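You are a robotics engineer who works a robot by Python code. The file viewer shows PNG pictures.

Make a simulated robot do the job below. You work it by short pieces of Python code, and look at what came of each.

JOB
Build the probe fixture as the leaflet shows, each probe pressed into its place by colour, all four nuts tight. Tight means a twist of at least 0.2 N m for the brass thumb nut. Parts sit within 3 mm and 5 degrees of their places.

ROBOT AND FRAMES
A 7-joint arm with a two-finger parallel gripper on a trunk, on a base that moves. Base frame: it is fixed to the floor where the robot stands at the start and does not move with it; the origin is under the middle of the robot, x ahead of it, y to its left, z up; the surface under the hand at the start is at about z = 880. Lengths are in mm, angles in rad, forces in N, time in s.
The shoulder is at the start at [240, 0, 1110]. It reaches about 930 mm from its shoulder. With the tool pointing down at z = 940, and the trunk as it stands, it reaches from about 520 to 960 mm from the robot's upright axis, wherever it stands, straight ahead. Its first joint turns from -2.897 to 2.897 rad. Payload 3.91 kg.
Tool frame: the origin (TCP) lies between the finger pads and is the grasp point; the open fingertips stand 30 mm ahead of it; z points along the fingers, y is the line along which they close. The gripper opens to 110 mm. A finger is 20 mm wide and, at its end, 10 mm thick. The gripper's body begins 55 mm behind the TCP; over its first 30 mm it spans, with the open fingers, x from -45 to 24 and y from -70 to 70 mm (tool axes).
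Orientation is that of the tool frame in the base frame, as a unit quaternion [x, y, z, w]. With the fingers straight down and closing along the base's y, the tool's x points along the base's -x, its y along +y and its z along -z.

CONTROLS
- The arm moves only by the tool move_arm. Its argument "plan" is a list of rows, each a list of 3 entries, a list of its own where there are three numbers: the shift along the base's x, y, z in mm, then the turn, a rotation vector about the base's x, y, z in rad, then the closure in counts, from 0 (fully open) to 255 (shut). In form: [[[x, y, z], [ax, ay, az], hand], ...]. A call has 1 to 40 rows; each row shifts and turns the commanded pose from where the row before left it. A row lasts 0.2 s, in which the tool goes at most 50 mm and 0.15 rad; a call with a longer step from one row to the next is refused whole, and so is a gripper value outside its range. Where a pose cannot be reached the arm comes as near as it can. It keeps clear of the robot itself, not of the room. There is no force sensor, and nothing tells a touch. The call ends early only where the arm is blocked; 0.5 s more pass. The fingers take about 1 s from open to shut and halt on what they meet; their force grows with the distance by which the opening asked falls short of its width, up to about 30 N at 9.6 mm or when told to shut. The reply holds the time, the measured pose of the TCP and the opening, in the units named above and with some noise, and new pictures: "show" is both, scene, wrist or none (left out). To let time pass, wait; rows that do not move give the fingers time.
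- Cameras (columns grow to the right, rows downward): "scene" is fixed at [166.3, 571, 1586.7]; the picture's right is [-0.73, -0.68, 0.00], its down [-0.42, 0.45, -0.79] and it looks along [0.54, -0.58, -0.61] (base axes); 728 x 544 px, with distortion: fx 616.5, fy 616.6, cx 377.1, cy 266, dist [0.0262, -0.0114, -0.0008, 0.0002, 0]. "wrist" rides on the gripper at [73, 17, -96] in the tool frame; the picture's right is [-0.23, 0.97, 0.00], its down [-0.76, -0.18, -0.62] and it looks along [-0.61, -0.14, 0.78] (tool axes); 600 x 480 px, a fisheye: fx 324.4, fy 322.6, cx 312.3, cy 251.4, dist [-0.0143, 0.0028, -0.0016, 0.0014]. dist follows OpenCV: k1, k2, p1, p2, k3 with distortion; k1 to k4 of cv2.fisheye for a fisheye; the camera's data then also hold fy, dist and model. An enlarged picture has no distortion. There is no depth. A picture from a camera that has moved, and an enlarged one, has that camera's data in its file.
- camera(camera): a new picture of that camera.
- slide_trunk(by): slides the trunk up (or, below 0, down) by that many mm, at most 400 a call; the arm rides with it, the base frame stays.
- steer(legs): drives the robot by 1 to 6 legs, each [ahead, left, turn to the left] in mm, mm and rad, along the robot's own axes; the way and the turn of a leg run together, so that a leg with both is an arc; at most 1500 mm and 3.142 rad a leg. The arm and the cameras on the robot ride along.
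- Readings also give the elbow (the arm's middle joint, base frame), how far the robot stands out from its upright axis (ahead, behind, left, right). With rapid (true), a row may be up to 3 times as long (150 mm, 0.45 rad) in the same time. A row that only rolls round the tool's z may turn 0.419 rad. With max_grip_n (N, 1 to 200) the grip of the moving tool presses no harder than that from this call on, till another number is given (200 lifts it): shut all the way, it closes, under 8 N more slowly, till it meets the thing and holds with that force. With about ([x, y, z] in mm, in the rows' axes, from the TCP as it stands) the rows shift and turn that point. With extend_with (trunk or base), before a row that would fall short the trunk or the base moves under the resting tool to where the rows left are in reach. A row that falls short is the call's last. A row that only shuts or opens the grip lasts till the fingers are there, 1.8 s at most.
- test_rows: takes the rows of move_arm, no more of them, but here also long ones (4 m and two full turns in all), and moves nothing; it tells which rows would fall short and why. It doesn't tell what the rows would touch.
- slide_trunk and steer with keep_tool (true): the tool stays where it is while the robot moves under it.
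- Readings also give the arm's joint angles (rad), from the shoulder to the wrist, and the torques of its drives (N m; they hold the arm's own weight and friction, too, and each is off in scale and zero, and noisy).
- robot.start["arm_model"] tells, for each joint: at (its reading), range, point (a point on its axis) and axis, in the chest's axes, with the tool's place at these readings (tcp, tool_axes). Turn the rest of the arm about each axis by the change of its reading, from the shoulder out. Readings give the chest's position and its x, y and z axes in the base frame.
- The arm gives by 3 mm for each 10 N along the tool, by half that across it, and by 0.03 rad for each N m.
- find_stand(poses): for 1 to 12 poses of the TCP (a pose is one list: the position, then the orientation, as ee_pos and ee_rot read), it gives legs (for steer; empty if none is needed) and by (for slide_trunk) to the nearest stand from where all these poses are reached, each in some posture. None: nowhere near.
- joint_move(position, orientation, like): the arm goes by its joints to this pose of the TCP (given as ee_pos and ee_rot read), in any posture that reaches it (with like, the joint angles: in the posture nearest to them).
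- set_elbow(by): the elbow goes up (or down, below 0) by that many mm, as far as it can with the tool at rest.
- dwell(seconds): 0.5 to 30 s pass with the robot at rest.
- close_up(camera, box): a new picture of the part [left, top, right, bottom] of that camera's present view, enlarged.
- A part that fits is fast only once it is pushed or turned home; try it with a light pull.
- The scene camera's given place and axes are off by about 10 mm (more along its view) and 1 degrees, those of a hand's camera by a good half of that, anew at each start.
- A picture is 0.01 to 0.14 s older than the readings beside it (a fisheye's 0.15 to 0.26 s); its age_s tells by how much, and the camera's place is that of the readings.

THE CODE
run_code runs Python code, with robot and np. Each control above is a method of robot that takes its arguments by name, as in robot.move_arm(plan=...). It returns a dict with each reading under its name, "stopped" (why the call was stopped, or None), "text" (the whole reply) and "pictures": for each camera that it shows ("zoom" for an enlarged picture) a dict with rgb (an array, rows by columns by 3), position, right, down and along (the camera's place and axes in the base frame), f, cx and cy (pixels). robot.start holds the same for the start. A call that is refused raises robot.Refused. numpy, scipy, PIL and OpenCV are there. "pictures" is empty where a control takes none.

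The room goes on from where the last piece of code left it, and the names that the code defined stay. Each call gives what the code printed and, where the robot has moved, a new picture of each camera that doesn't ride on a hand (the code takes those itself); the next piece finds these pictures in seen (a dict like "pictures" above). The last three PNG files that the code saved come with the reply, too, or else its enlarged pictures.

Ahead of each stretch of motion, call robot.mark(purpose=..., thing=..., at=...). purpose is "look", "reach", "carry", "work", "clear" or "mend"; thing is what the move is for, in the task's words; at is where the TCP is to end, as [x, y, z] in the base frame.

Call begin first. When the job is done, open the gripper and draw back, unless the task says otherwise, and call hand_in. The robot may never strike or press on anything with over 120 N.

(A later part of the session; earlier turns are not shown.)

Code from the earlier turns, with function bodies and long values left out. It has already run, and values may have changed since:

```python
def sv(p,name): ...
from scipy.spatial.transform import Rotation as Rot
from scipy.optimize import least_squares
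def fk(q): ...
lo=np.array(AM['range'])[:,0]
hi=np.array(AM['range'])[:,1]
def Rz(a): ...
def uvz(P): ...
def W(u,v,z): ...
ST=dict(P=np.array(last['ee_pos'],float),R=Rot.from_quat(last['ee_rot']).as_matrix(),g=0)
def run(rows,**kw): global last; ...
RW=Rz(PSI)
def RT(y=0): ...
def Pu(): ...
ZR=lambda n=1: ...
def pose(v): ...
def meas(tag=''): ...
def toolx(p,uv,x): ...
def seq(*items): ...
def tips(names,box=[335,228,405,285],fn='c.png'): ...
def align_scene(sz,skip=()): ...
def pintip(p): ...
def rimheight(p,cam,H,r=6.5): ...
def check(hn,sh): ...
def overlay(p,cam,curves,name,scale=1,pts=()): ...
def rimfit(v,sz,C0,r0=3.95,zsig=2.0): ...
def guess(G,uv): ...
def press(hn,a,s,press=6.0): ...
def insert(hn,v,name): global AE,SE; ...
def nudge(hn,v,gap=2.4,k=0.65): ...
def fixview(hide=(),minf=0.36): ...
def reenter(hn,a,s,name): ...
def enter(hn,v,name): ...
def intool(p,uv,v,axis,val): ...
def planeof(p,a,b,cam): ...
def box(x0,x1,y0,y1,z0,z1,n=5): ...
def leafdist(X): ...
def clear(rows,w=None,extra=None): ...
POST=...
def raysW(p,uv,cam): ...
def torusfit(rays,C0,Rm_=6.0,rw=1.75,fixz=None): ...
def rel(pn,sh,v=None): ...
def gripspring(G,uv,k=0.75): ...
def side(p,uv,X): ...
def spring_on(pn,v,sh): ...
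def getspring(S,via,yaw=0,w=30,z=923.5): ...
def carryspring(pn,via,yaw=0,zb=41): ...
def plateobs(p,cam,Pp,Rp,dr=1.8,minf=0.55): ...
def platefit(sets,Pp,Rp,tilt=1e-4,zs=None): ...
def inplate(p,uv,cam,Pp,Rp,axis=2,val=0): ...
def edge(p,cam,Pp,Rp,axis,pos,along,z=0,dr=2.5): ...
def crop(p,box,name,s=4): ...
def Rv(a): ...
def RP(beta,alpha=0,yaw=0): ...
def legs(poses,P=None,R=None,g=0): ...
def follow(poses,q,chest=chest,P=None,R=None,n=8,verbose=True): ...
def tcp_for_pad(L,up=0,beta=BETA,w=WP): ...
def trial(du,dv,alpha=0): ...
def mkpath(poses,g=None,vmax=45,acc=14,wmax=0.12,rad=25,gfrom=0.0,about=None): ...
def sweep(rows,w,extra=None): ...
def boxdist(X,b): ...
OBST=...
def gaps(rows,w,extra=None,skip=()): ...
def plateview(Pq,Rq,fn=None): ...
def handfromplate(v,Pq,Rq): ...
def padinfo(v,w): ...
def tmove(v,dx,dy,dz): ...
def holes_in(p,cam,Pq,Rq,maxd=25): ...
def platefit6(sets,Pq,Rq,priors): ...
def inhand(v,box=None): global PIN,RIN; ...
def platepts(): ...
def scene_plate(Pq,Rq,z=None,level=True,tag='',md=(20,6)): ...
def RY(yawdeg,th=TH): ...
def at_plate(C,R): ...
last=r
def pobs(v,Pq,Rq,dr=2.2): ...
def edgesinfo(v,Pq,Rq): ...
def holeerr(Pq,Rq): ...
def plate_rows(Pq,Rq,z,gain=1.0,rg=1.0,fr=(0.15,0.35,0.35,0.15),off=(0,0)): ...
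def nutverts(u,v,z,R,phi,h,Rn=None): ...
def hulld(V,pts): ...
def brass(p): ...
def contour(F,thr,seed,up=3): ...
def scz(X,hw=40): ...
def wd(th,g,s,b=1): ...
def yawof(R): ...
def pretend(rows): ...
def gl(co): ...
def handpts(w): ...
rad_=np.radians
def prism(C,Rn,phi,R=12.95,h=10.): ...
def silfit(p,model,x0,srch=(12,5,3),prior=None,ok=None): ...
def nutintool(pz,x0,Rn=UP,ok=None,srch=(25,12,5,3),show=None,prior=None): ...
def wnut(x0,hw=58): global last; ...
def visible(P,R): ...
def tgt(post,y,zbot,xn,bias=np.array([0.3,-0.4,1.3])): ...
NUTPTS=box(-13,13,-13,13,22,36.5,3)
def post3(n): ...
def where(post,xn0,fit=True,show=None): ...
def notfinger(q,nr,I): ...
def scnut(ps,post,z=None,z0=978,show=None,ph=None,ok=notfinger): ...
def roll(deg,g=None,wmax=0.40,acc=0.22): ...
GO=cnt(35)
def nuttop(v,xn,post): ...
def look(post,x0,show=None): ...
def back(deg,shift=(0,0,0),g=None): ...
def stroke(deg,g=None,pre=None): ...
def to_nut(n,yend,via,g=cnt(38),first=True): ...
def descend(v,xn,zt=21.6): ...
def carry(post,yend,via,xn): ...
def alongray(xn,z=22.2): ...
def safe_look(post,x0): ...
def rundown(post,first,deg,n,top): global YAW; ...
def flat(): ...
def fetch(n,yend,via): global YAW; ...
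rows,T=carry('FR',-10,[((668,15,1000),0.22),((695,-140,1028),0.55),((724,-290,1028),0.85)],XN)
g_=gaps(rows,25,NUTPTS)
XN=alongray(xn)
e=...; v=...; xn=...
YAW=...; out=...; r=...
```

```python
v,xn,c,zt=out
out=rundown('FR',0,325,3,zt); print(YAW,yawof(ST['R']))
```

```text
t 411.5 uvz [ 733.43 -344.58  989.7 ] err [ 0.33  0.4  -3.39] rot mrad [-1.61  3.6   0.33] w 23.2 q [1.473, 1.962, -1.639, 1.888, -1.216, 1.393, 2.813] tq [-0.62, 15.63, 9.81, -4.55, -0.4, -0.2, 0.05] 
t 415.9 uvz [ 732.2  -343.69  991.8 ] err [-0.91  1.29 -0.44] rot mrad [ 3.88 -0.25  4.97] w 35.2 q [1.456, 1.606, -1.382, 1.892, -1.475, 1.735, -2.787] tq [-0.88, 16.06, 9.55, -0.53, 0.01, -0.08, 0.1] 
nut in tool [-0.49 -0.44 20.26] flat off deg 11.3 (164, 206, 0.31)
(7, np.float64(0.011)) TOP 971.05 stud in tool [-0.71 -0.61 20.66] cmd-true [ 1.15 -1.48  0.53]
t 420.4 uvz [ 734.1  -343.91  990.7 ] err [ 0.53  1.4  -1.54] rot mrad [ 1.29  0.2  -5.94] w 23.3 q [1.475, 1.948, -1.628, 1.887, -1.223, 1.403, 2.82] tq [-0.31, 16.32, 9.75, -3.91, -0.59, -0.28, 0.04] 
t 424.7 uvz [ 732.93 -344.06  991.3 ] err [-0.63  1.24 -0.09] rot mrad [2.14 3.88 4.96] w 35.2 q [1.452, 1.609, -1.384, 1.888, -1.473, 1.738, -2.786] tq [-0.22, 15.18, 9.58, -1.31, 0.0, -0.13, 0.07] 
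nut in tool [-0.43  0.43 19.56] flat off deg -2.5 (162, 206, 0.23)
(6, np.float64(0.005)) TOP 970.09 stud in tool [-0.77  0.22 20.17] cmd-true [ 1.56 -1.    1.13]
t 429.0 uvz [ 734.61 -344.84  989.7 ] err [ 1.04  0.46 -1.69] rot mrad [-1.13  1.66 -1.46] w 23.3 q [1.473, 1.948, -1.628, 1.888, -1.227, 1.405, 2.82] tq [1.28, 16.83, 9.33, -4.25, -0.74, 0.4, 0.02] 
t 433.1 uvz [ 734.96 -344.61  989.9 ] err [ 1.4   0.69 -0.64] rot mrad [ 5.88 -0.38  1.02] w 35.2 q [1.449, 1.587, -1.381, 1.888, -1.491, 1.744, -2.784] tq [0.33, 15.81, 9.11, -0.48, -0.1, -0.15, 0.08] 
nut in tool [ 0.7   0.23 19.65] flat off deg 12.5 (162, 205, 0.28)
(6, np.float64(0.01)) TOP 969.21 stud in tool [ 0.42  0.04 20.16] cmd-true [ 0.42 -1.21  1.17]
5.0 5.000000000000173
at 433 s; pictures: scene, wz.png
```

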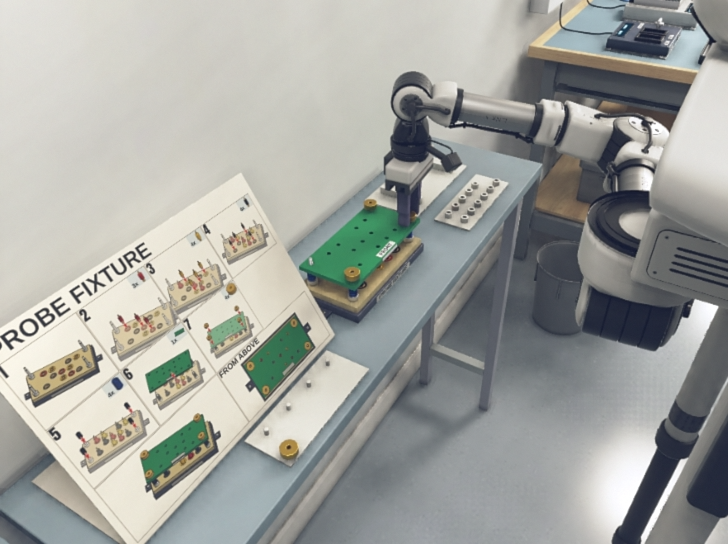

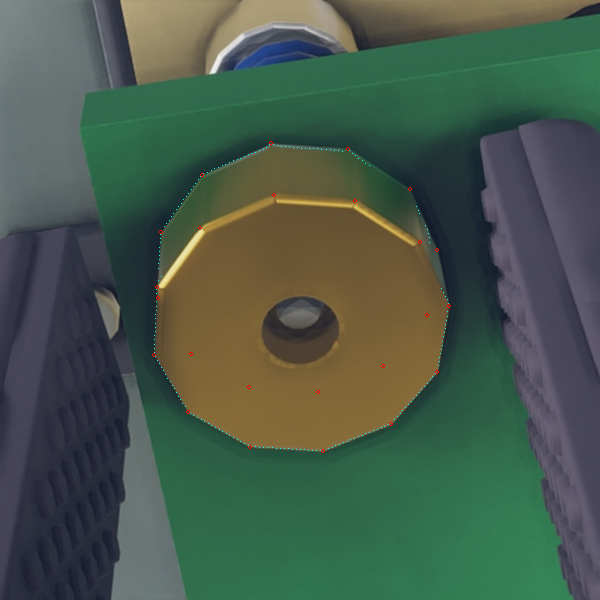

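```python
def tighten(first,pre=None,step=12,nmax=9,limit=320):
    global YAW
    r=run(stroke(first,255,pre)); YAW-=first; tot=first
    while True:
        if r['stopped']: return tot
        if r['joint torques'][6]>0.24:
            t2=robot.dwell(seconds=0.5)['joint torques'][6]; print('hold',t2); flat()
            if t2+r['joint torques'][6]>0.6 and r['gripper_width']>23.55: print('tight after',tot); return tot
        if tot+step>limit or nmax==0: return tot
        r=run(roll(step,255)); YAW-=step; tot+=step; nmax-=1
tot=tighten(190)
```

```text
t 436.1 uvz [ 734.7  -344.86  989.3 ] err [ 1.14  0.44 -1.24] rot mrad [ 1.3  -4.25 -1.66] w 23.1 q [1.471, 1.737, -1.478, 1.89, -1.386, 1.602, 0.517] tq [1.0, 15.71, 9.9, -2.29, -0.79, 0.22, 0.03] 
t 436.9 uvz [ 734.68 -344.96  989.3 ] err [ 1.12  0.34 -1.24] rot mrad [-1.79 -5.72 -0.33] w 23.1 q [1.473, 1.751, -1.489, 1.89, -1.375, 1.588, 0.724] tq [1.03, 16.77, 9.64, -2.76, -0.6, 0.31, 0.1] 
t 437.6 uvz [ 734.68 -344.96  989.2 ] err [ 1.12  0.34 -1.34] rot mrad [-3.72 -2.82  2.22] w 23.1 q [1.473, 1.766, -1.499, 1.89, -1.365, 1.574, 0.93] tq [1.55, 16.44, 9.94, -2.57, -0.59, 0.35, 0.0] 
t 438.3 uvz [ 734.66 -345.06  989.2 ] err [ 1.1   0.25 -1.34] rot mrad [-2.36 -3.17  5.66] w 23.1 q [1.473, 1.782, -1.511, 1.89, -1.354, 1.559, 1.133] tq [1.06, 16.78, 10.12, -3.29, -0.64, 0.31, 0.18] 
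t 439.0 uvz [ 734.64 -345.15  989.2 ] err [ 1.08  0.15 -1.34] rot mrad [-1.71 -1.05  8.14] w 23.1 q [1.475, 1.798, -1.524, 1.888, -1.34, 1.543, 1.332] tq [1.69, 16.65, 9.79, -3.74, -0.46, 0.41, 0.31] 
hold 0.27
nut in tool [ 0.1  -0.05 20.22] flat off deg -7.4 (100, 107, 0.27)
t 440.2 uvz [ 734.69 -345.37  989.3 ] err [ 1.13 -0.07 -1.24] rot mrad [-0.64  0.88 13.21] w 23.5 q [1.475, 1.815, -1.536, 1.887, -1.325, 1.527, 1.532] tq [1.28, 16.0, 9.81, -2.39, -0.19, 0.45, 0.49] 
hold 0.33
nut in tool [-0.01 -0.07 20.18] flat off deg -5.3 (112, 119, 0.23)
t 442.1 uvz [ 733.74 -345.06  989.5 ] err [ 0.18  0.25 -1.04] rot mrad [ 0.84 -0.25  7.7 ] w 24.1 q [1.478, 1.834, -1.548, 1.888, -1.312, 1.506, 1.742] tq [-0.42, 17.15, 11.6, -2.56, -0.04, 0.0, 0.29] 
hold 0.27
nut in tool [-0.12 -0.05 20.33] flat off deg 1.6 (121, 137, 0.16)
t 443.4 uvz [ 734.36 -344.58  990.3 ] err [ 0.79  0.72 -0.24] rot mrad [-2.    0.16  7.35] w 24.9 q [1.477, 1.84, -1.555, 1.89, -1.311, 1.499, 1.953] tq [-0.27, 15.67, 10.1, -1.93, 0.1, -0.15, 0.26] 
hold 0.26
nut in tool [ 0.67 -0.01 20.58] flat off deg 13.4 (156, 164, 0.21)
t 444.8 uvz [ 734.28 -344.46  990.6 ] err [0.72 0.84 0.06] rot mrad [-1.4  -3.87  4.1 ] w 24.5 q [1.48, 1.861, -1.567, 1.894, -1.297, 1.477, 2.164] tq [1.13, 16.19, 9.43, -2.18, 0.04, 0.46, 0.08] 
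t 445.6 uvz [ 732.98 -344.79  990.2 ] err [-0.58  0.52 -0.34] rot mrad [-1.77  0.96  5.46] w 23.4 q [1.475, 1.881, -1.585, 1.887, -1.276, 1.464, 2.361] tq [0.08, 15.91, 9.72, -2.68, -0.06, -0.07, 0.2]
at 446 s; pictures: scene, wz.png
```

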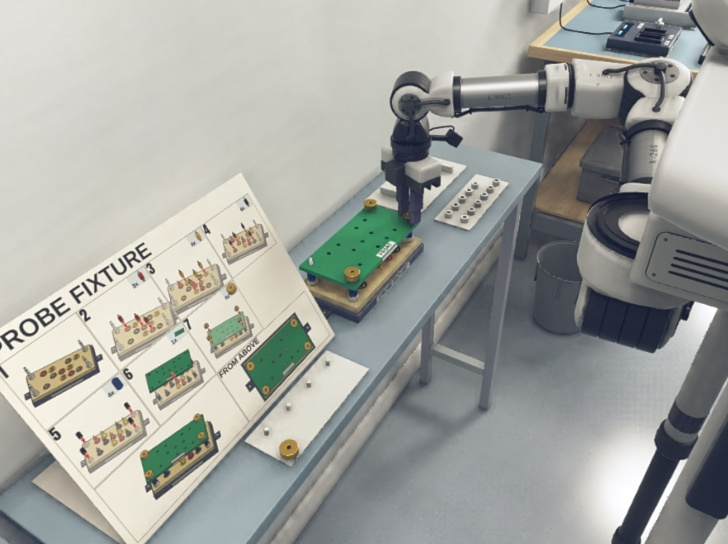

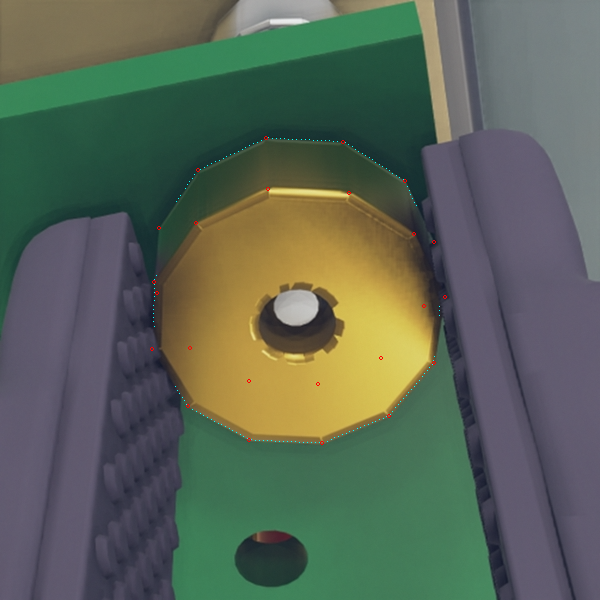

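```python
print(YAW,yawof(ST['R']),lo,hi)
ch=np.array(last['chest position']); hd=np.arctan2(last['chest axes'][0][1],last['chest axes'][0][0]); q0=np.array(last['joint angles'])
def ikz(P,R,q0,ez):
    Pc=Rz(-hd)@(P-ch); Rc=Rz(-hd)@R
    def f(q):
        p_,r_,pts,_=fk(q); return np.r_[p_-Pc,300*Rot.from_matrix(r_@Rc.T).as_rotvec(),0.3*(pts[3][2]+ch[2]-ez),0.05*(q-q0)]
    s=least_squares(f,np.clip(q0,lo+1e-3,hi-1e-3),bounds=(lo,hi)); return s.x,np.linalg.norm(s.fun[:6]),(ch+Rz(hd)@fk(s.x)[2][3])
q_=np.array([1.1,1.7,-1.4,1.8,-1.4,1.6,1.0])
for ez in [1150,1200,1250,1300,1340,1380,1400]:
    q_,er,el=ikz(POST['BL']+[0,0,80],RT(rad_(-200)),q_,ez); print(ez,q_,round(er,2),uvz(el),'yaw at q7=2.97:',round(-200-np.degrees(2.97-q_[6])))
for y_ in range(-140,-161,-3): print(y_,[round(leafdist((POST['BL']+[0,0,z_]+handpts(35)@RT(rad_(y_)).T)@RW)[0],1) for z_ in (78,84,96)],end='; ')
```

```text
-293.0 67.00000000000011 [-2.86 -1.15 -2.57  0.03 -2.86 -2.01 -3.  ] [2.86 2.16 2.57 2.57 2.86 2.01 3.  ]
1150 [ 0.97  1.65 -1.43  1.8  -1.46  1.68  1.19] 0.0 [ 552.73 -390.45 1150.  ] yaw at q7=2.97: -302
1200 [ 0.98  1.81 -1.56  1.8  -1.33  1.53  1.16] 0.0 [ 545.03 -385.9  1200.  ] yaw at q7=2.97: -304
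1250 [ 0.98  1.97 -1.68  1.8  -1.2   1.38  1.11] 0.0 [ 538.04 -370.9  1250.  ] yaw at q7=2.97: -306
1300 [ 0.94  2.14 -1.84  1.8  -1.04  1.23  1.03] 0.0 [ 531.91 -343.34 1300.  ] yaw at q7=2.97: -311
1340 [ 0.93  2.16 -1.87  1.8  -1.02  1.2   1.02] 0.32 [ 530.83 -337.8  1307.83] yaw at q7=2.97: -312
1380 [ 0.93  2.16 -1.87  1.8  -1.02  1.2   1.02] 0.72 [ 530.56 -338.02 1307.87] yaw at q7=2.97: -312
1400 [ 0.93  2.16 -1.87  1.8  -1.02  1.2   1.02] 0.92 [ 530.42 -338.13 1307.89] yaw at q7=2.97: -312
-140 [np.float64(-1.1), np.float64(-1.1), np.float64(-1.1)]; -143 [np.float64(2.9), np.float64(2.9), np.float64(2.9)]; -146 [np.float64(7.2), np.float64(7.2), np.float64(7.2)]; -149 [np.float64(10.9), np.float64(11.6), np.float64(11.6)]; -152 [np.float64(9.2), np.float64(10.9), np.float64(15.4)]; -155 [np.float64(8.3), np.float64(9.2), np.float64(13.2)]; -158 [np.float64(8.2), np.float64(8.3), np.float64(11.2)];
at 446 s; pictures: none, as the robot has not moved
```

```python
OBST['nFR']=(720,746,-357,-331,953,969)
v,xn=fetch('n4',-167.4,[((712,-290,1022),0.12),((675,-130,1022),0.45),((657,60,1000),0.78)])
```

```text
20 ({'table': 36.5, 'plate': 9.1, 'probes': 29.2, 'pFR': 7.6, 'pFL': 29.6, 'nFL': 23.6, 'nBR': 38.9, 'nFR': 1.3}, 43.2) every row is in reach
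t 446.9 uvz [ 733.91 -344.28  991.  ] err [0.35 1.03 0.46] rot mrad [-1.82  5.43  3.93] w 38.1 q [1.477, 1.881, -1.585, 1.888, -1.276, 1.464, 2.36] tq [-0.17, 14.61, 9.02, -2.22, -0.13, -0.14, 0.02] 
t 451.4 uvz [655.16 139.4  946.5 ] err [1.29 0.1  0.  ] rot mrad [ 0.25 -3.99  2.55] w 38.1 q [0.407, 1.808, -1.599, 2.098, -1.381, 1.429, 1.454] tq [-0.39, 13.81, 9.0, -1.32, 0.06, -0.11, 0.05] 
[-1.6 -0.6 47.4]
nut in tool [-2.56 -0.04 49.77] flat off deg -0.3 (90, 179, 0.32)
world [652.75 138.84 896.73]
at 451 s; pictures: scene, wz.png
```

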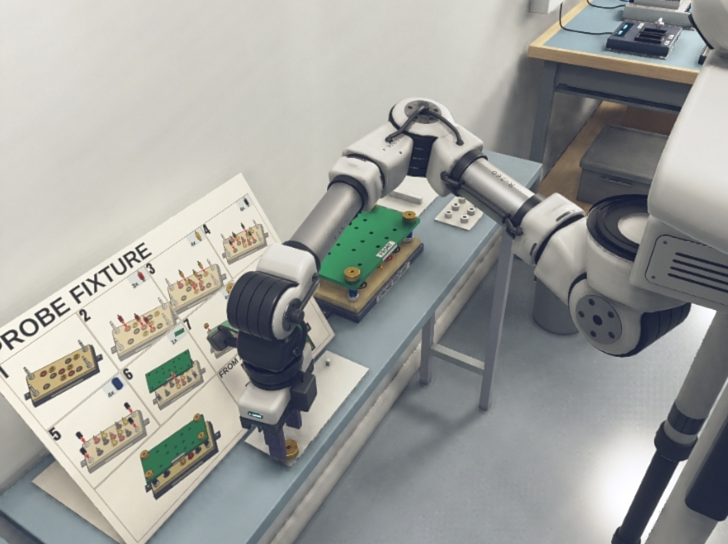

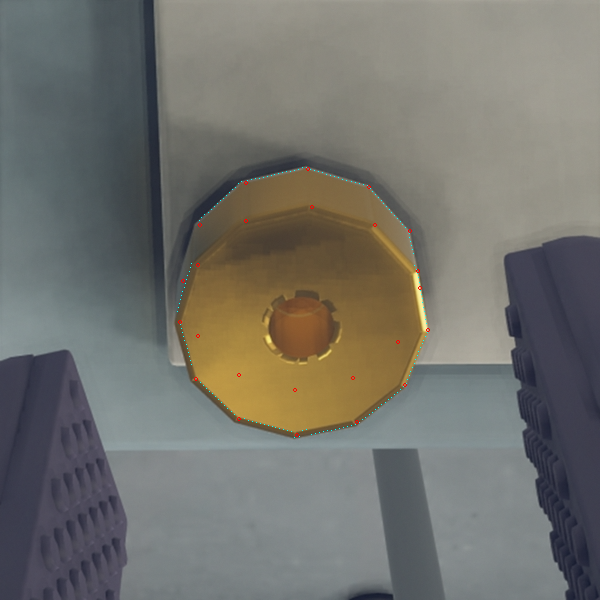

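```python
xn=alongray(xn,46.2); print(xn); xn[0]=0.1; xn[1]=0
v,xn=descend(v,xn); print(alongray(xn,22.0))
```

```text
[-0.8   0.23 46.2   0.26]
t 452.7 uvz [654.74 139.39 918.3 ] err [ 0.93  0.12 -3.2 ] rot mrad [ 0.25 -4.    0.6 ] w 38.1 q [0.398, 1.765, -1.648, 2.103, -1.443, 1.408, 1.468] tq [-0.53, 13.32, 9.33, -1.71, -0.05, -0.05, 0.04] 
nut in tool [-0.67 -0.03 20.85] flat off deg -0.3 (191, 217, 0.42)
[-1.35 -0.13 22.    0.26]
at 453 s; pictures: scene, wz.png
```

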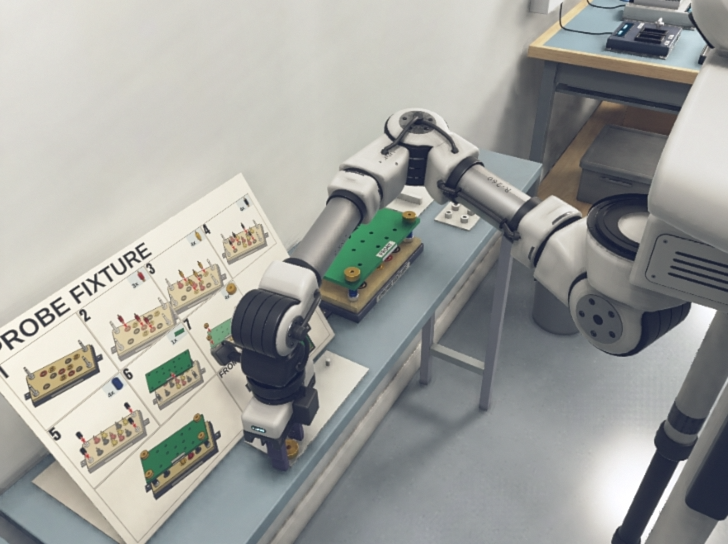

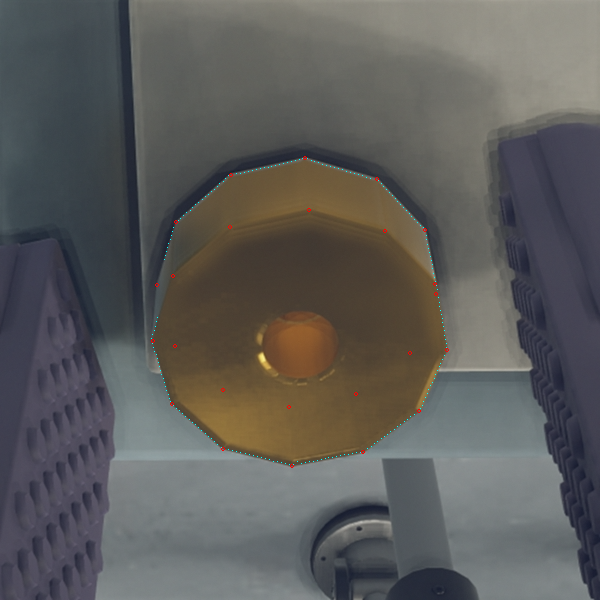

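```python
r=run(seq(tmove(v,0.6*xn[0],0,0),('g',255)))
XN=np.array([-0.2,-0.05,20.9,0.26]); P0=Pu(); T,Rr=tgt('BL',-180,969.5,XN,bias=np.array([0.6,-1.0,0.6]))
pts=[(P0+[0,0,26],-167.4),((652,60,1000),-170),((672,-130,1030),-175),((745,-195,1032),-180),((808,-165,1028),-180),(T+[0,-2,13],-180),(T,-180)]
rows=mkpath([(np.array(X,float),RT(rad_(y_))) for X,y_ in pts],vmax=42,acc=10,wmax=0.145,rad=12)
g_=gaps(rows,25,NUTPTS); print(len(rows),g_,robot.test_rows(plan=rows)['text'])
if 23<r['gripper_width']<26.5 and g_[1]>10 and g_[0].get('nFL',99)>10:
    robot.mark(purpose='carry',thing='brass thumb nut',at=W(*(T-[0,0,11])).tolist())
    r=run(rows+seq(2)); YAW=-180.; print(r["joints allow a turn about the tool's z of"])
    v,xn,e=where('BL',XN,show='wz.png'); sv(v['full'],'w.png')
    ps=scz(POST['BL']+[0,0,130],110); sv(ps,'z.png')
```

```text
t 454.0 uvz [653.91 138.86 918.7 ] err [ 0.49 -0.32 -2.8 ] rot mrad [ 0.25 -4.    0.6 ] w 23.2 q [0.4, 1.765, -1.648, 2.107, -1.443, 1.408, 1.47] tq [-0.3, 13.99, 8.7, -1.17, -0.1, -0.14, 0.06] 
17 ({'table': 6.9, 'plate': 14.9, 'probes': 29.7, 'pFL': 29.6, 'pBL': 3.5, 'wall': 17.6, 'nFL': 25.6}, 14.3) every row is in reach
t 457.9 uvz [ 817.39 -150.55 1003.1 ] err [-0.72 -1.26 -1.9 ] rot mrad [ 1.79 -2.22 -0.56] w 23.2 q [0.984, 1.747, -1.468, 1.787, -1.375, 1.63, 0.822] tq [-0.05, 16.13, 9.65, -1.5, 0.0, -0.06, 0.01] 
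[2.269, -3.84]
nut in tool [-0.04 -0.04 20.62] flat off deg -8.2 (129, 148, 0.27)
(10, np.float64(0.019)) nut end off stud [ -0.45  -1.4  969.89] tilt [1.47 1.4 ] cmd-true [1.3  0.43 0.48]
at 458 s; pictures: scene, wz.png, w.png, z.png
```

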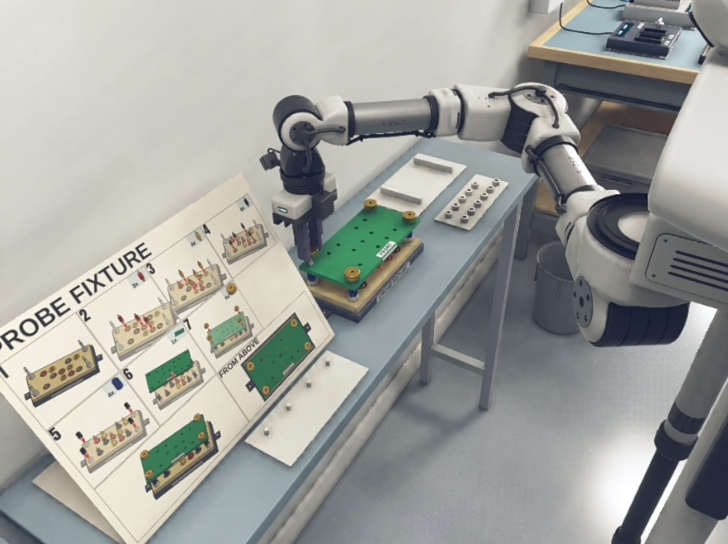

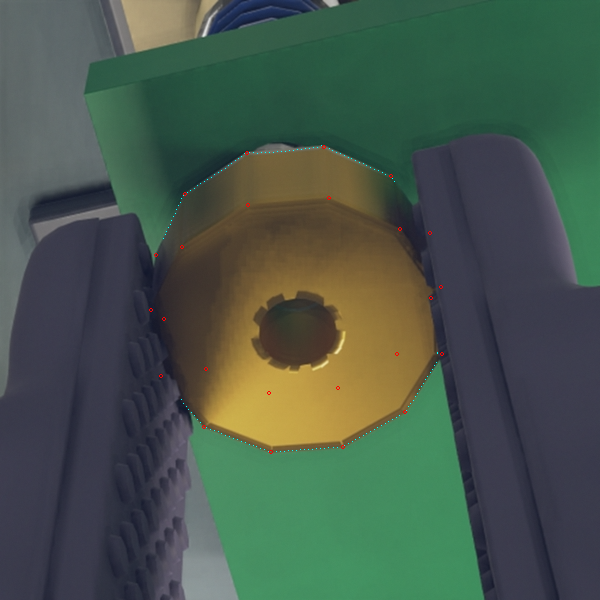

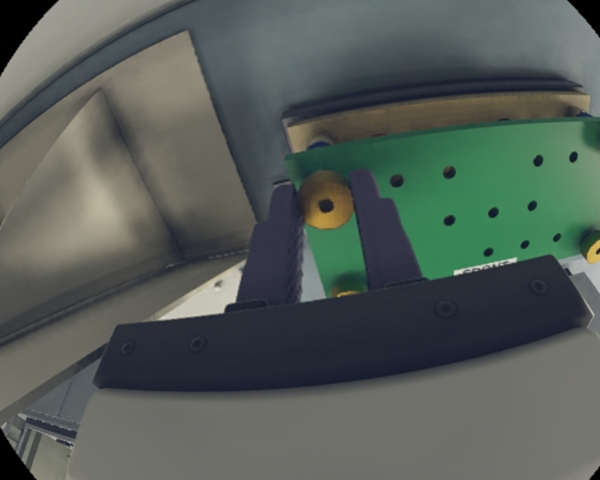

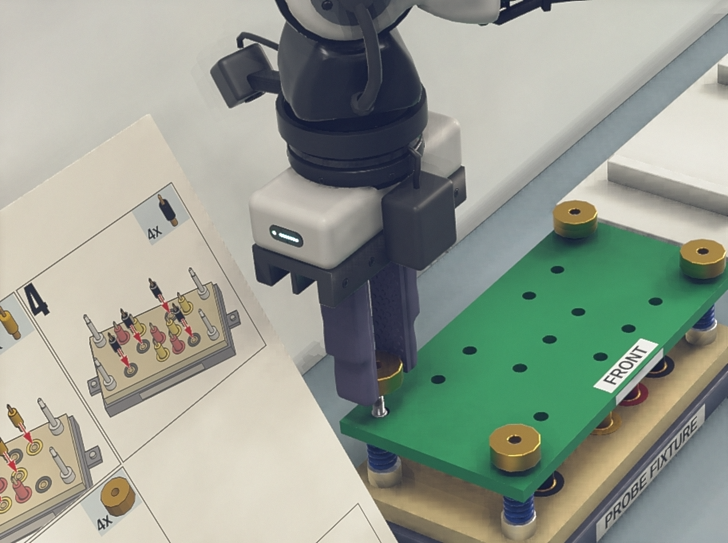

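```python
XN=alongray(xn,20.9); print(XN)
robot.mark(purpose='work',thing='brass thumb nut',at=(POST['BL']+[0,0,80]).tolist())
r=run(seq((0.35,1.0,-2.0),(0,0,-1.7),3))
v,xn,e=where('BL',XN,fit=False)
if np.hypot(e[0],e[1])<0.7:
    r=run(seq((-0.5*e[0],-0.5*e[1],-1.5),(0,0,-1.5),(0,0,-1.0),2))
    v,xn,e=where('BL',XN,fit=False)
    if e[2]<962.9:
        dz=e[2]-957.9+1.5
        r=run(seq((0,0,-dz*0.4),(0,0,-dz*0.35),(0,0,-dz*0.25),2))
        v,xn,c,zt=look('BL',XN[:3],'wz.png')
print(r["joints allow a turn about the tool's z of"]); print(robot.test_rows(plan=roll(124,255,wmax=0.33))['text'])
```

```text
[-0.2  -0.06 20.9   0.12]
t 459.0 uvz [ 818.53 -148.14  999.6 ] err [ 0.08  0.15 -1.7 ] rot mrad [ 1.79 -2.22 -0.56] w 23.2 q [0.977, 1.744, -1.475, 1.785, -1.381, 1.625, 0.824] tq [-0.51, 16.26, 10.23, -1.21, -0.05, -0.07, 0.06] 
(10, np.float64(0.018)) nut end off stud [  0.08   0.65 965.17] tilt [2.5  2.54] cmd-true [ 0.99 -0.55  1.23]
t 460.1 uvz [ 817.05 -147.91  995.6 ] err [-1.37  0.7  -1.7 ] rot mrad [ 1.79 -2.22 -0.56] w 23.2 q [0.983, 1.738, -1.48, 1.792, -1.386, 1.62, 0.826] tq [-0.57, 15.84, 9.82, -1.3, -0.08, -0.06, 0.1] 
(10, np.float64(0.009)) nut end off stud [ -1.02  -0.   961.41] tilt [2.02 1.73] cmd-true [ 2.04 -0.25  0.98]
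t 461.2 uvz [ 817.47 -147.39  992.5 ] err [-0.95  1.22  0.21] rot mrad [ 1.79 -2.22 -0.56] w 23.2 q [0.981, 1.733, -1.485, 1.791, -1.389, 1.614, 0.824] tq [0.37, 15.88, 8.32, -1.56, -0.29, 0.27, 0.05] 
nut in tool [-0.11 -0.07 20.85] flat off deg -8.3 (119, 136, 0.21)
(7, np.float64(0.013)) TOP 973.01 stud in tool [ 0.28  0.09 20.17] cmd-true [ 1.46 -0.38 -0.89]
[2.269, -3.84]
every row is in reach
at 461 s; pictures: scene, wz.png
```

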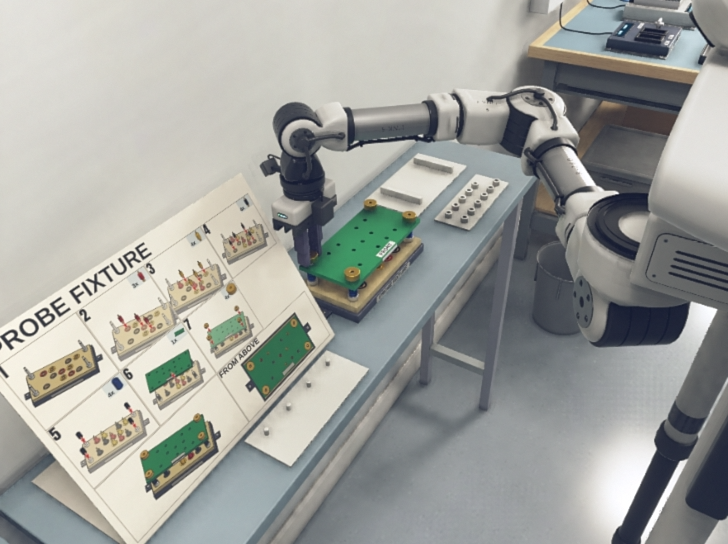

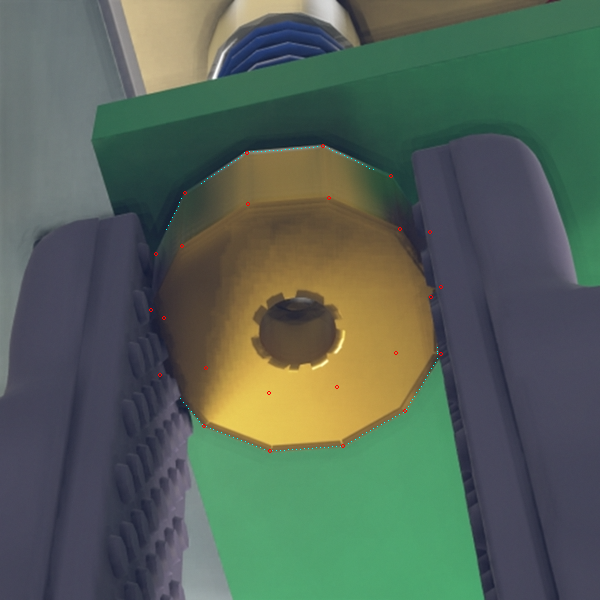

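```python
for a_ in (126,130,134,138): print(a_,robot.test_rows(plan=roll(a_,255))['text'][:150])
r=run(roll(122,255,wmax=0.33)); YAW-=122; print(r["joints allow a turn about the tool's z of"])
v,xn,c,zt=look('BL',XN[:3],'wz.png')
```

```text
126 every row is in reach
130 every row is in reach
134 every row is in reach
138 would fall short: row 8 (row 8: joint 2, 7 at its end (1 is at the shoulder); short by 0.0 mm and 0.07 rad; another posture of the arm reaches the las
t 463.2 uvz [ 817.37 -147.37  992.1 ] err [-1.05  1.24 -0.19] rot mrad [-2.66 -1.39 -5.91] w 23.2 q [0.983, 1.873, -1.599, 1.794, -1.283, 1.478, 2.923] tq [-1.48, 15.18, 8.77, -2.57, -0.27, -0.72, 0.05] 
[0.175, -5.934]
nut in tool [ 0.54  0.02 19.91] flat off deg -8.1 (156, 163, 0.18)
Traceback (most recent call last):
  File "code149", line 7, in look
    v,pz=wnut(x0); xn=nutintool(pz,x0,srch=(14,7,4,3),show=show); q=handfromplate(v,Pq,Rq); zt=nuttop(v,xn,post)
                                                                    ~~~~~~~~~~~~~^^^^^^^^^
  File "code96", line 19, in handfromplate
    ob=pobs(v,Pq,Rq); R,o,e=pnp(ob,{n:Pq+Rq@x for n,x in PG.items()},*wc(v)); v['Rt']=R@CAL['R'].T; v['P']=o-v['Rt']@CAL['t']; v['pob']=ob; return len(ob),round(e,3)
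                            ~~~^^^^^^^^^^^^^^^^^^^^^^^^^^^^^^^^^^^^^^^^^^^^^
  File "code14", line 31, in pnp
    s=least_squares(f,np.zeros(6)); return Rot.from_rotvec(s.x[:3]).as_matrix()@R,o+s.x[3:],np.sqrt(np.mean(s.fun**2))
  File "code14", line 30, in f
    Rc=Rot.from_rotvec(x[:3]).as_matrix()@R; return np.concatenate([np.cross(Rc@obs[n],pts[n]-(o+x[3:])) for n in names])
                                                    ~~~~~~~~~~~~~~^^^^^^^^^^^^^^^^^^^^^^^^^^^^^^^^^^^^^^^^^^^^^^^^^^^^^^^
ValueError: need at least one array to concatenate
at 463 s; pictures: scene, wz.png
```

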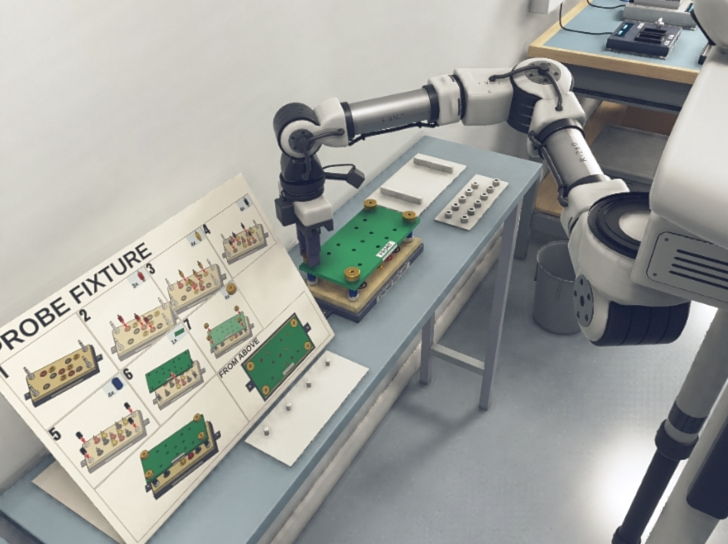

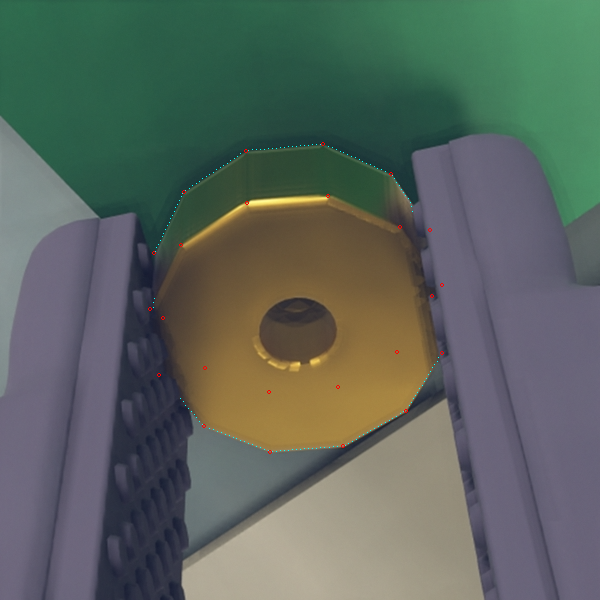

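```python
rows=back(135,(-0.2,-0.3,0.4)); print(clear(rows,w=35))
r=run(rows); YAW+=135
v,xn,c,zt=look('BL',[0,0,20],'wz.png')
ps=scz(POST['BL']+[0,0,130],110); sv(ps,'z.png')
```

```text
[9.   1.56]
t 465.7 uvz [ 818.94 -147.71  992.  ] err [ 0.72  1.2  -0.69] rot mrad [0.24 2.01 3.81] w 35.1 q [0.974, 1.71, -1.473, 1.789, -1.41, 1.637, 0.597] tq [-0.67, 16.28, 9.54, -1.98, 0.02, -0.06, 0.09] 
nut in tool [-0.39  0.07 19.56] flat off deg 7.9 (167, 207, 0.43)
(2, np.float64(0.0)) TOP 972.5 stud in tool [ 0.14  0.24 18.66] cmd-true [ 1.16 -0.95  1.52]
at 466 s; pictures: scene, wz.png, z.png
```

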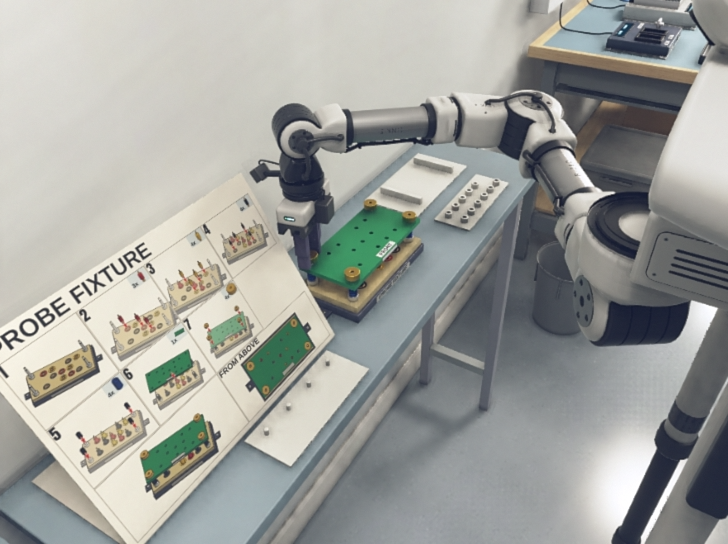

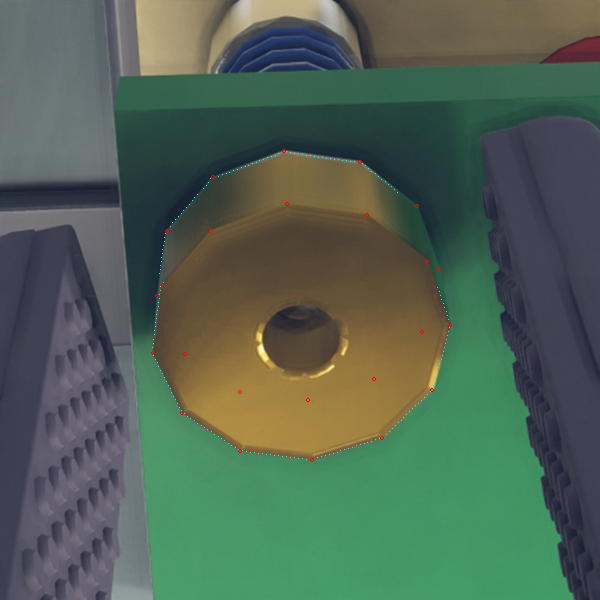

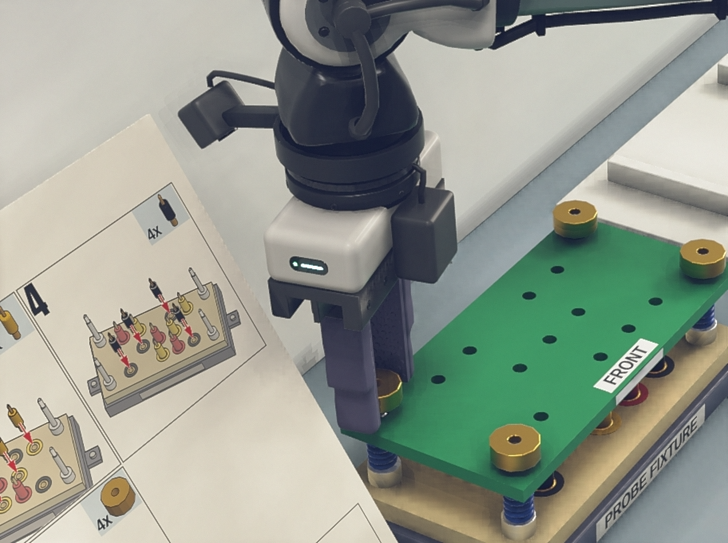

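```python
def sctop(post,z0,show='z.png'):
    ps=scz(POST[post]+[0,0,56],35); return scnut(ps,post,z0=z0,show=show)
a0=sctop('BL',972.3)
def cycle(deg,dz=-0.35,zero=1,lat=(0,0)):
    g=GO
    return [[[0,0,0],[0,0,0],255]]+roll(deg,255)+[[[0,0,0],[0,0,0],g],[W(lat[0],lat[1],dz).tolist(),[0,0,0.14],g]]+roll(-(deg-np.degrees(0.14)),g,acc=0.36)+[[[0,0,0],[0,0,0],g]]*zero
rows=cycle(135,-0.1)+cycle(135,-0.2,2); print(len(rows))
r=run(rows)
v,pz=wnut([0,0,20]); xn=nutintool(pz,[0,0,20],srch=(14,7,4,3),show='wz.png'); a1=sctop('BL',971.6)
```

```text
scene: side,top [  0.13 972.17] phi 3.0 (14, 16, 0.16)
39
t 475.5 uvz [ 817.35 -148.39  992.2 ] err [-0.87  0.52 -0.19] rot mrad [ 0.27 -3.99  1.86] w 35.1 q [0.981, 1.724, -1.477, 1.792, -1.4, 1.628, 0.595] tq [-1.22, 16.07, 9.71, -1.35, -0.15, -0.18, 0.1] 
nut in tool [ 0.48 -0.7  20.17] flat off deg 6.7 (152, 197, 0.39)
scene: side,top [  0.12 971.35] phi 3.8 (14, 16, 0.12)
at 476 s; pictures: scene, wz.png, z.png
```

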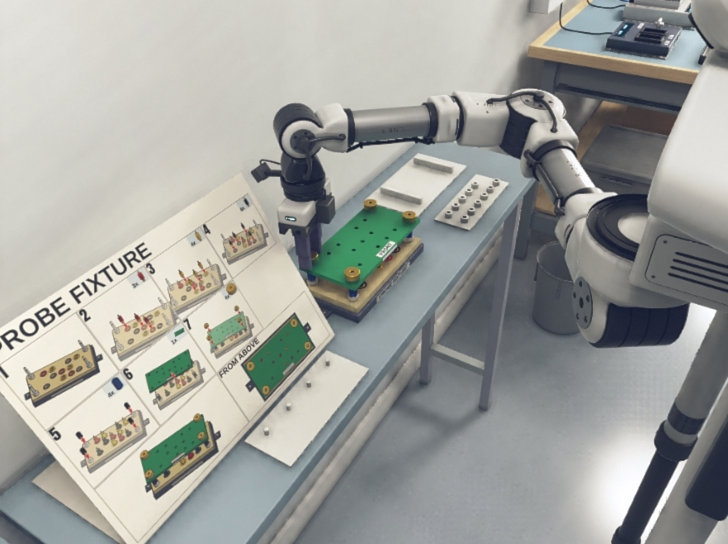

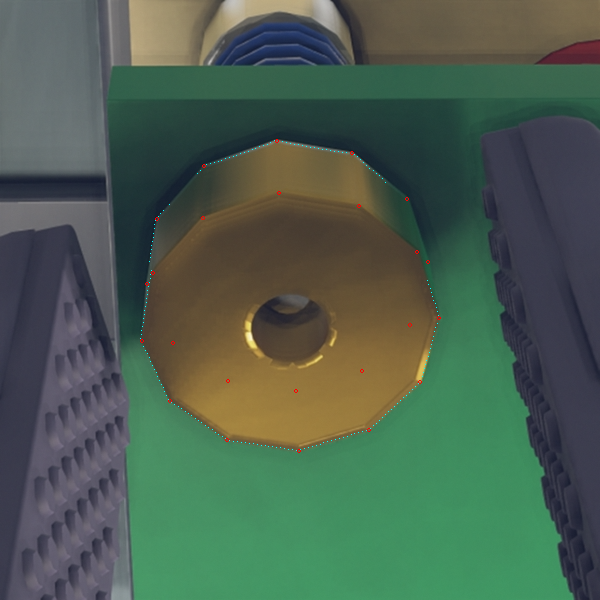

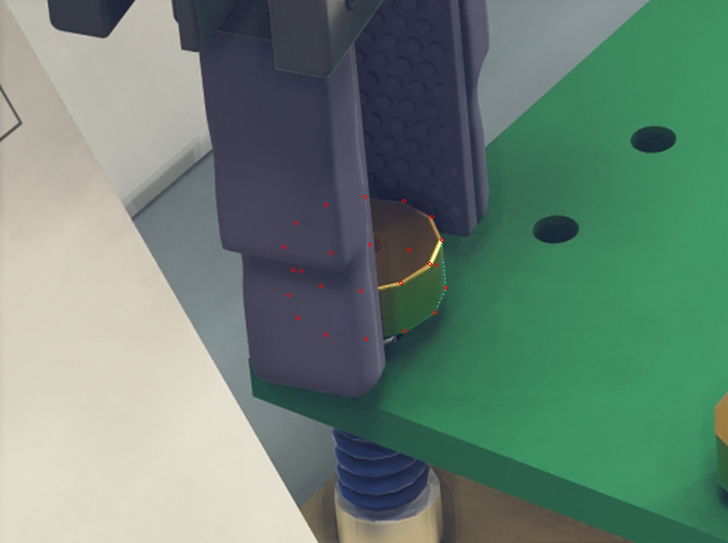

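```python
TOT=392; top=a1[1]
for n_ in (2,2,2,1):
    v,pz=wnut([0,0,20]); xn=nutintool(pz,[0,0,20],srch=(14,7,4,3),show='wz.png')
    lat=tmove(v,0.4*xn[0],0.4*xn[1],0)[:2] if np.hypot(xn[0],xn[1])>0.9 else (0,0)
    rows=(cycle(135,-0.4,1,lat) if n_==2 else [])+cycle(135,-0.4,2)
    r=run(rows); TOT+=135*n_
    if r['stopped']: break
    a1=sctop('BL',top-0.375*n_); print('total',TOT)
    if a1 is None or top-a1[1]<0.18*n_: print('check'); break
    top=a1[1]
v,pz=wnut([0,0,20]); xn=nutintool(pz,[0,0,20],srch=(14,7,4,3),show='wz.png')
```

```text
nut in tool [ 0.47 -0.7  20.17] flat off deg 6.8 (147, 192, 0.36)
t 485.5 uvz [ 818.66 -148.47  990.5 ] err [ 0.45  0.44 -1.09] rot mrad [ 0.27 -3.99 -0.09] w 35.1 q [0.977, 1.702, -1.471, 1.794, -1.421, 1.639, 0.602] tq [-0.19, 16.41, 9.46, -0.47, -0.16, -0.12, 0.01] 
scene: side,top [  0.13 970.62] phi 3.1 (12, 13, 0.08)
total 662
nut in tool [-0.22 -0.33 19.59] flat off deg 6.5 (155, 198, 0.37)
t 495.8 uvz [ 815.94 -146.44  990.  ] err [-2.28  2.47 -0.79] rot mrad [ 0.26 -1.99  1.86] w 35.1 q [0.977, 1.719, -1.475, 1.792, -1.403, 1.634, 0.6] tq [-0.52, 16.73, 9.84, -2.03, 0.01, -0.1, 0.13] 
scene: side,top [  0.11 969.8 ] phi 3.1 (14, 15, 0.1)
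total 932
nut in tool [ 0.39  0.61 19.91] flat off deg 7.1 (159, 192, 0.36)
t 505.6 uvz [ 818.26 -147.97  987.5 ] err [ 0.04  0.94 -2.49] rot mrad [ 0.26 -1.99  3.81] w 35.1 q [0.976, 1.693, -1.47, 1.794, -1.428, 1.642, 0.6] tq [0.23, 16.51, 9.69, -1.44, -0.04, -0.12, -0.01] 
scene: side,top [  0.12 969.08] phi 3.9 (11, 12, 0.09)
total 1202
nut in tool [-0.78 -0.65 19.64] flat off deg 7.1 (147, 185, 0.39)
t 510.6 uvz [ 817.76 -148.38  987.6 ] err [-0.45  0.53 -1.99] rot mrad [-1.75 -0.    1.86] w 35.1 q [0.976, 1.707, -1.475, 1.792, -1.414, 1.635, 0.599] tq [-0.7, 16.14, 9.57, -1.1, -0.03, -0.18, 0.06] 
scene: side,top [  0.09 968.66] phi 18.7 (12, 13, 0.12)
total 1337
nut in tool [-0.01 -0.4  19.94] flat off deg -8.4 (137, 172, 0.35)
at 511 s; pictures: scene, z.png, wz.png
```

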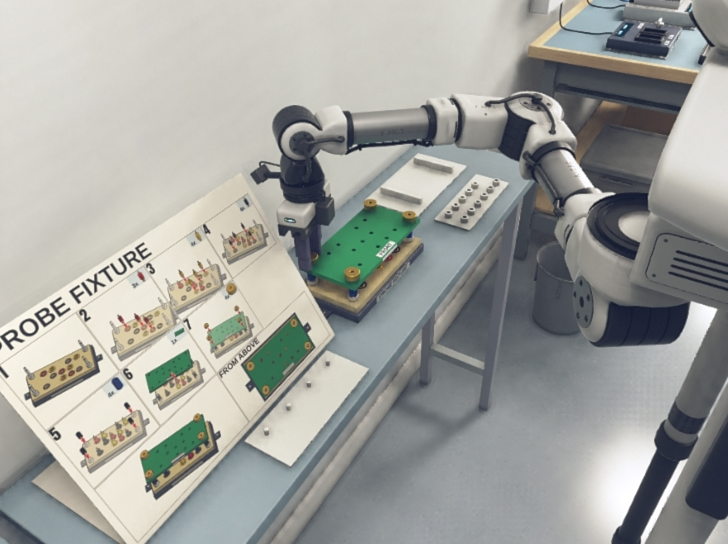

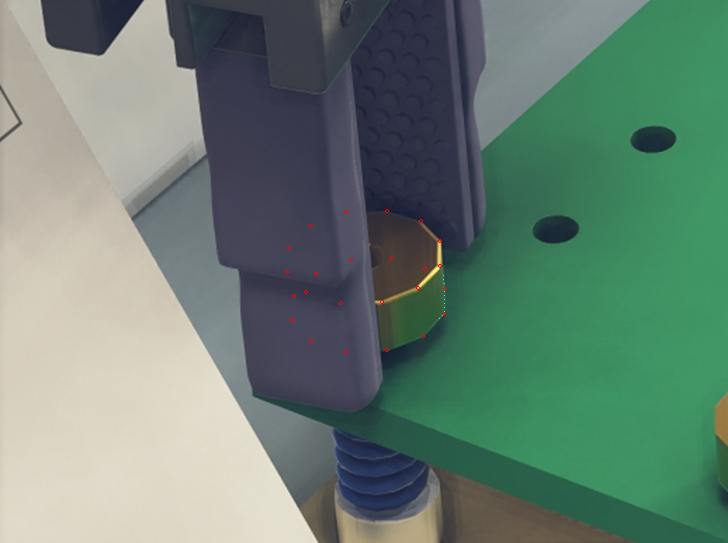

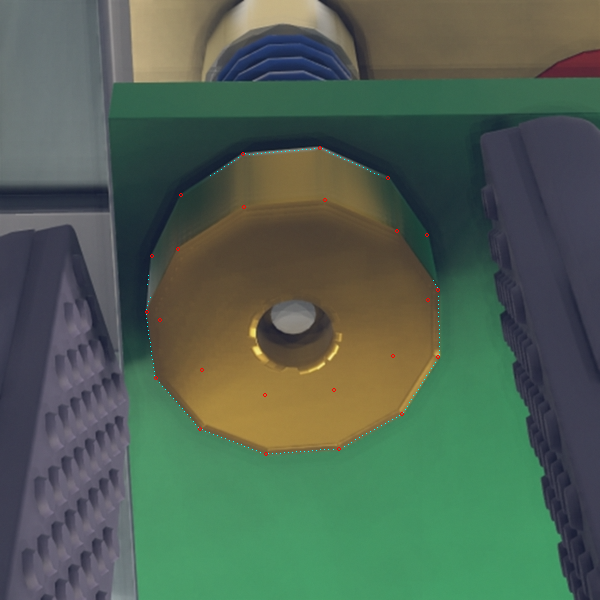

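```python
r=run(stroke(137,255)); YAW-=137
print(robot.dwell(seconds=0.5)['joint torques'][6],r["joints allow a turn about the tool's z of"]); f1=flat()
```

```text
t 513.7 uvz [ 817.99 -147.81  987.3 ] err [-0.23  1.1  -2.29] rot mrad [ 1.79 -1.7   9.01] w 23.4 q [0.984, 1.834, -1.58, 1.798, -1.316, 1.501, 2.96] tq [0.02, 17.95, 11.32, -2.45, -0.23, -0.16, 0.4] 
0.24 [0.175, -5.934]
nut in tool [ 1.17  0.   19.08] flat off deg -5.5 (159, 163, 0.21)
at 514 s; pictures: scene, wz.png
```

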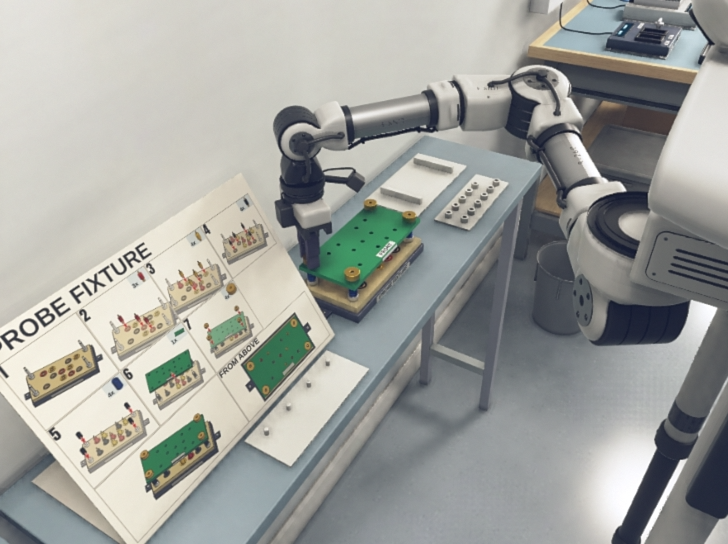

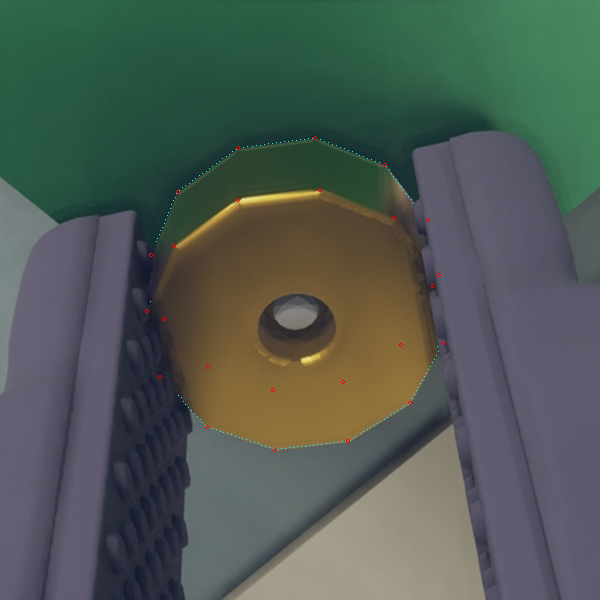

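```python
r=run(back(47.5,(0.3,0,0.3))[:-1]); YAW+=47.5
r=run(stroke(12,255)); YAW-=12
print(robot.dwell(seconds=0.5)['joint torques'][6]); f1=flat()
r=run(roll(6,255)); YAW-=6
print(robot.dwell(seconds=0.5)['joint torques'][6]); f2=flat()
```

```text
t 516.5 uvz [ 818.91 -147.81  989.2 ] err [ 0.4   1.1  -0.69] rot mrad [ 0.84 -0.25  1.73] w 35.4 q [0.983, 1.784, -1.538, 1.792, -1.353, 1.553, 2.147] tq [-0.62, 16.45, 9.47, -1.82, -0.03, -0.07, 0.11] 
t 517.9 uvz [ 818.19 -148.78  988.1 ] err [-0.33  0.13 -1.79] rot mrad [-0.19  4.22 13.01] w 24.3 q [0.981, 1.789, -1.543, 1.791, -1.347, 1.553, 2.342] tq [-0.36, 16.33, 10.07, -3.07, -0.39, -0.64, 0.49] 
0.28
nut in tool [ 0.95  0.01 19.41] flat off deg -14.6 (165, 183, 0.23)
t 519.2 uvz [ 818.2  -146.42  987.  ] err [-0.32  2.49 -2.89] rot mrad [-0.37  1.54  5.28] w 24.4 q [0.981, 1.798, -1.55, 1.794, -1.342, 1.541, 2.456] tq [-0.03, 15.55, 8.54, -3.11, -0.47, -0.28, 0.34] 
0.18
nut in tool [ 1.59  0.01 19.25] flat off deg -8.7 (179, 197, 0.25)
at 520 s; pictures: scene, wz.png
```

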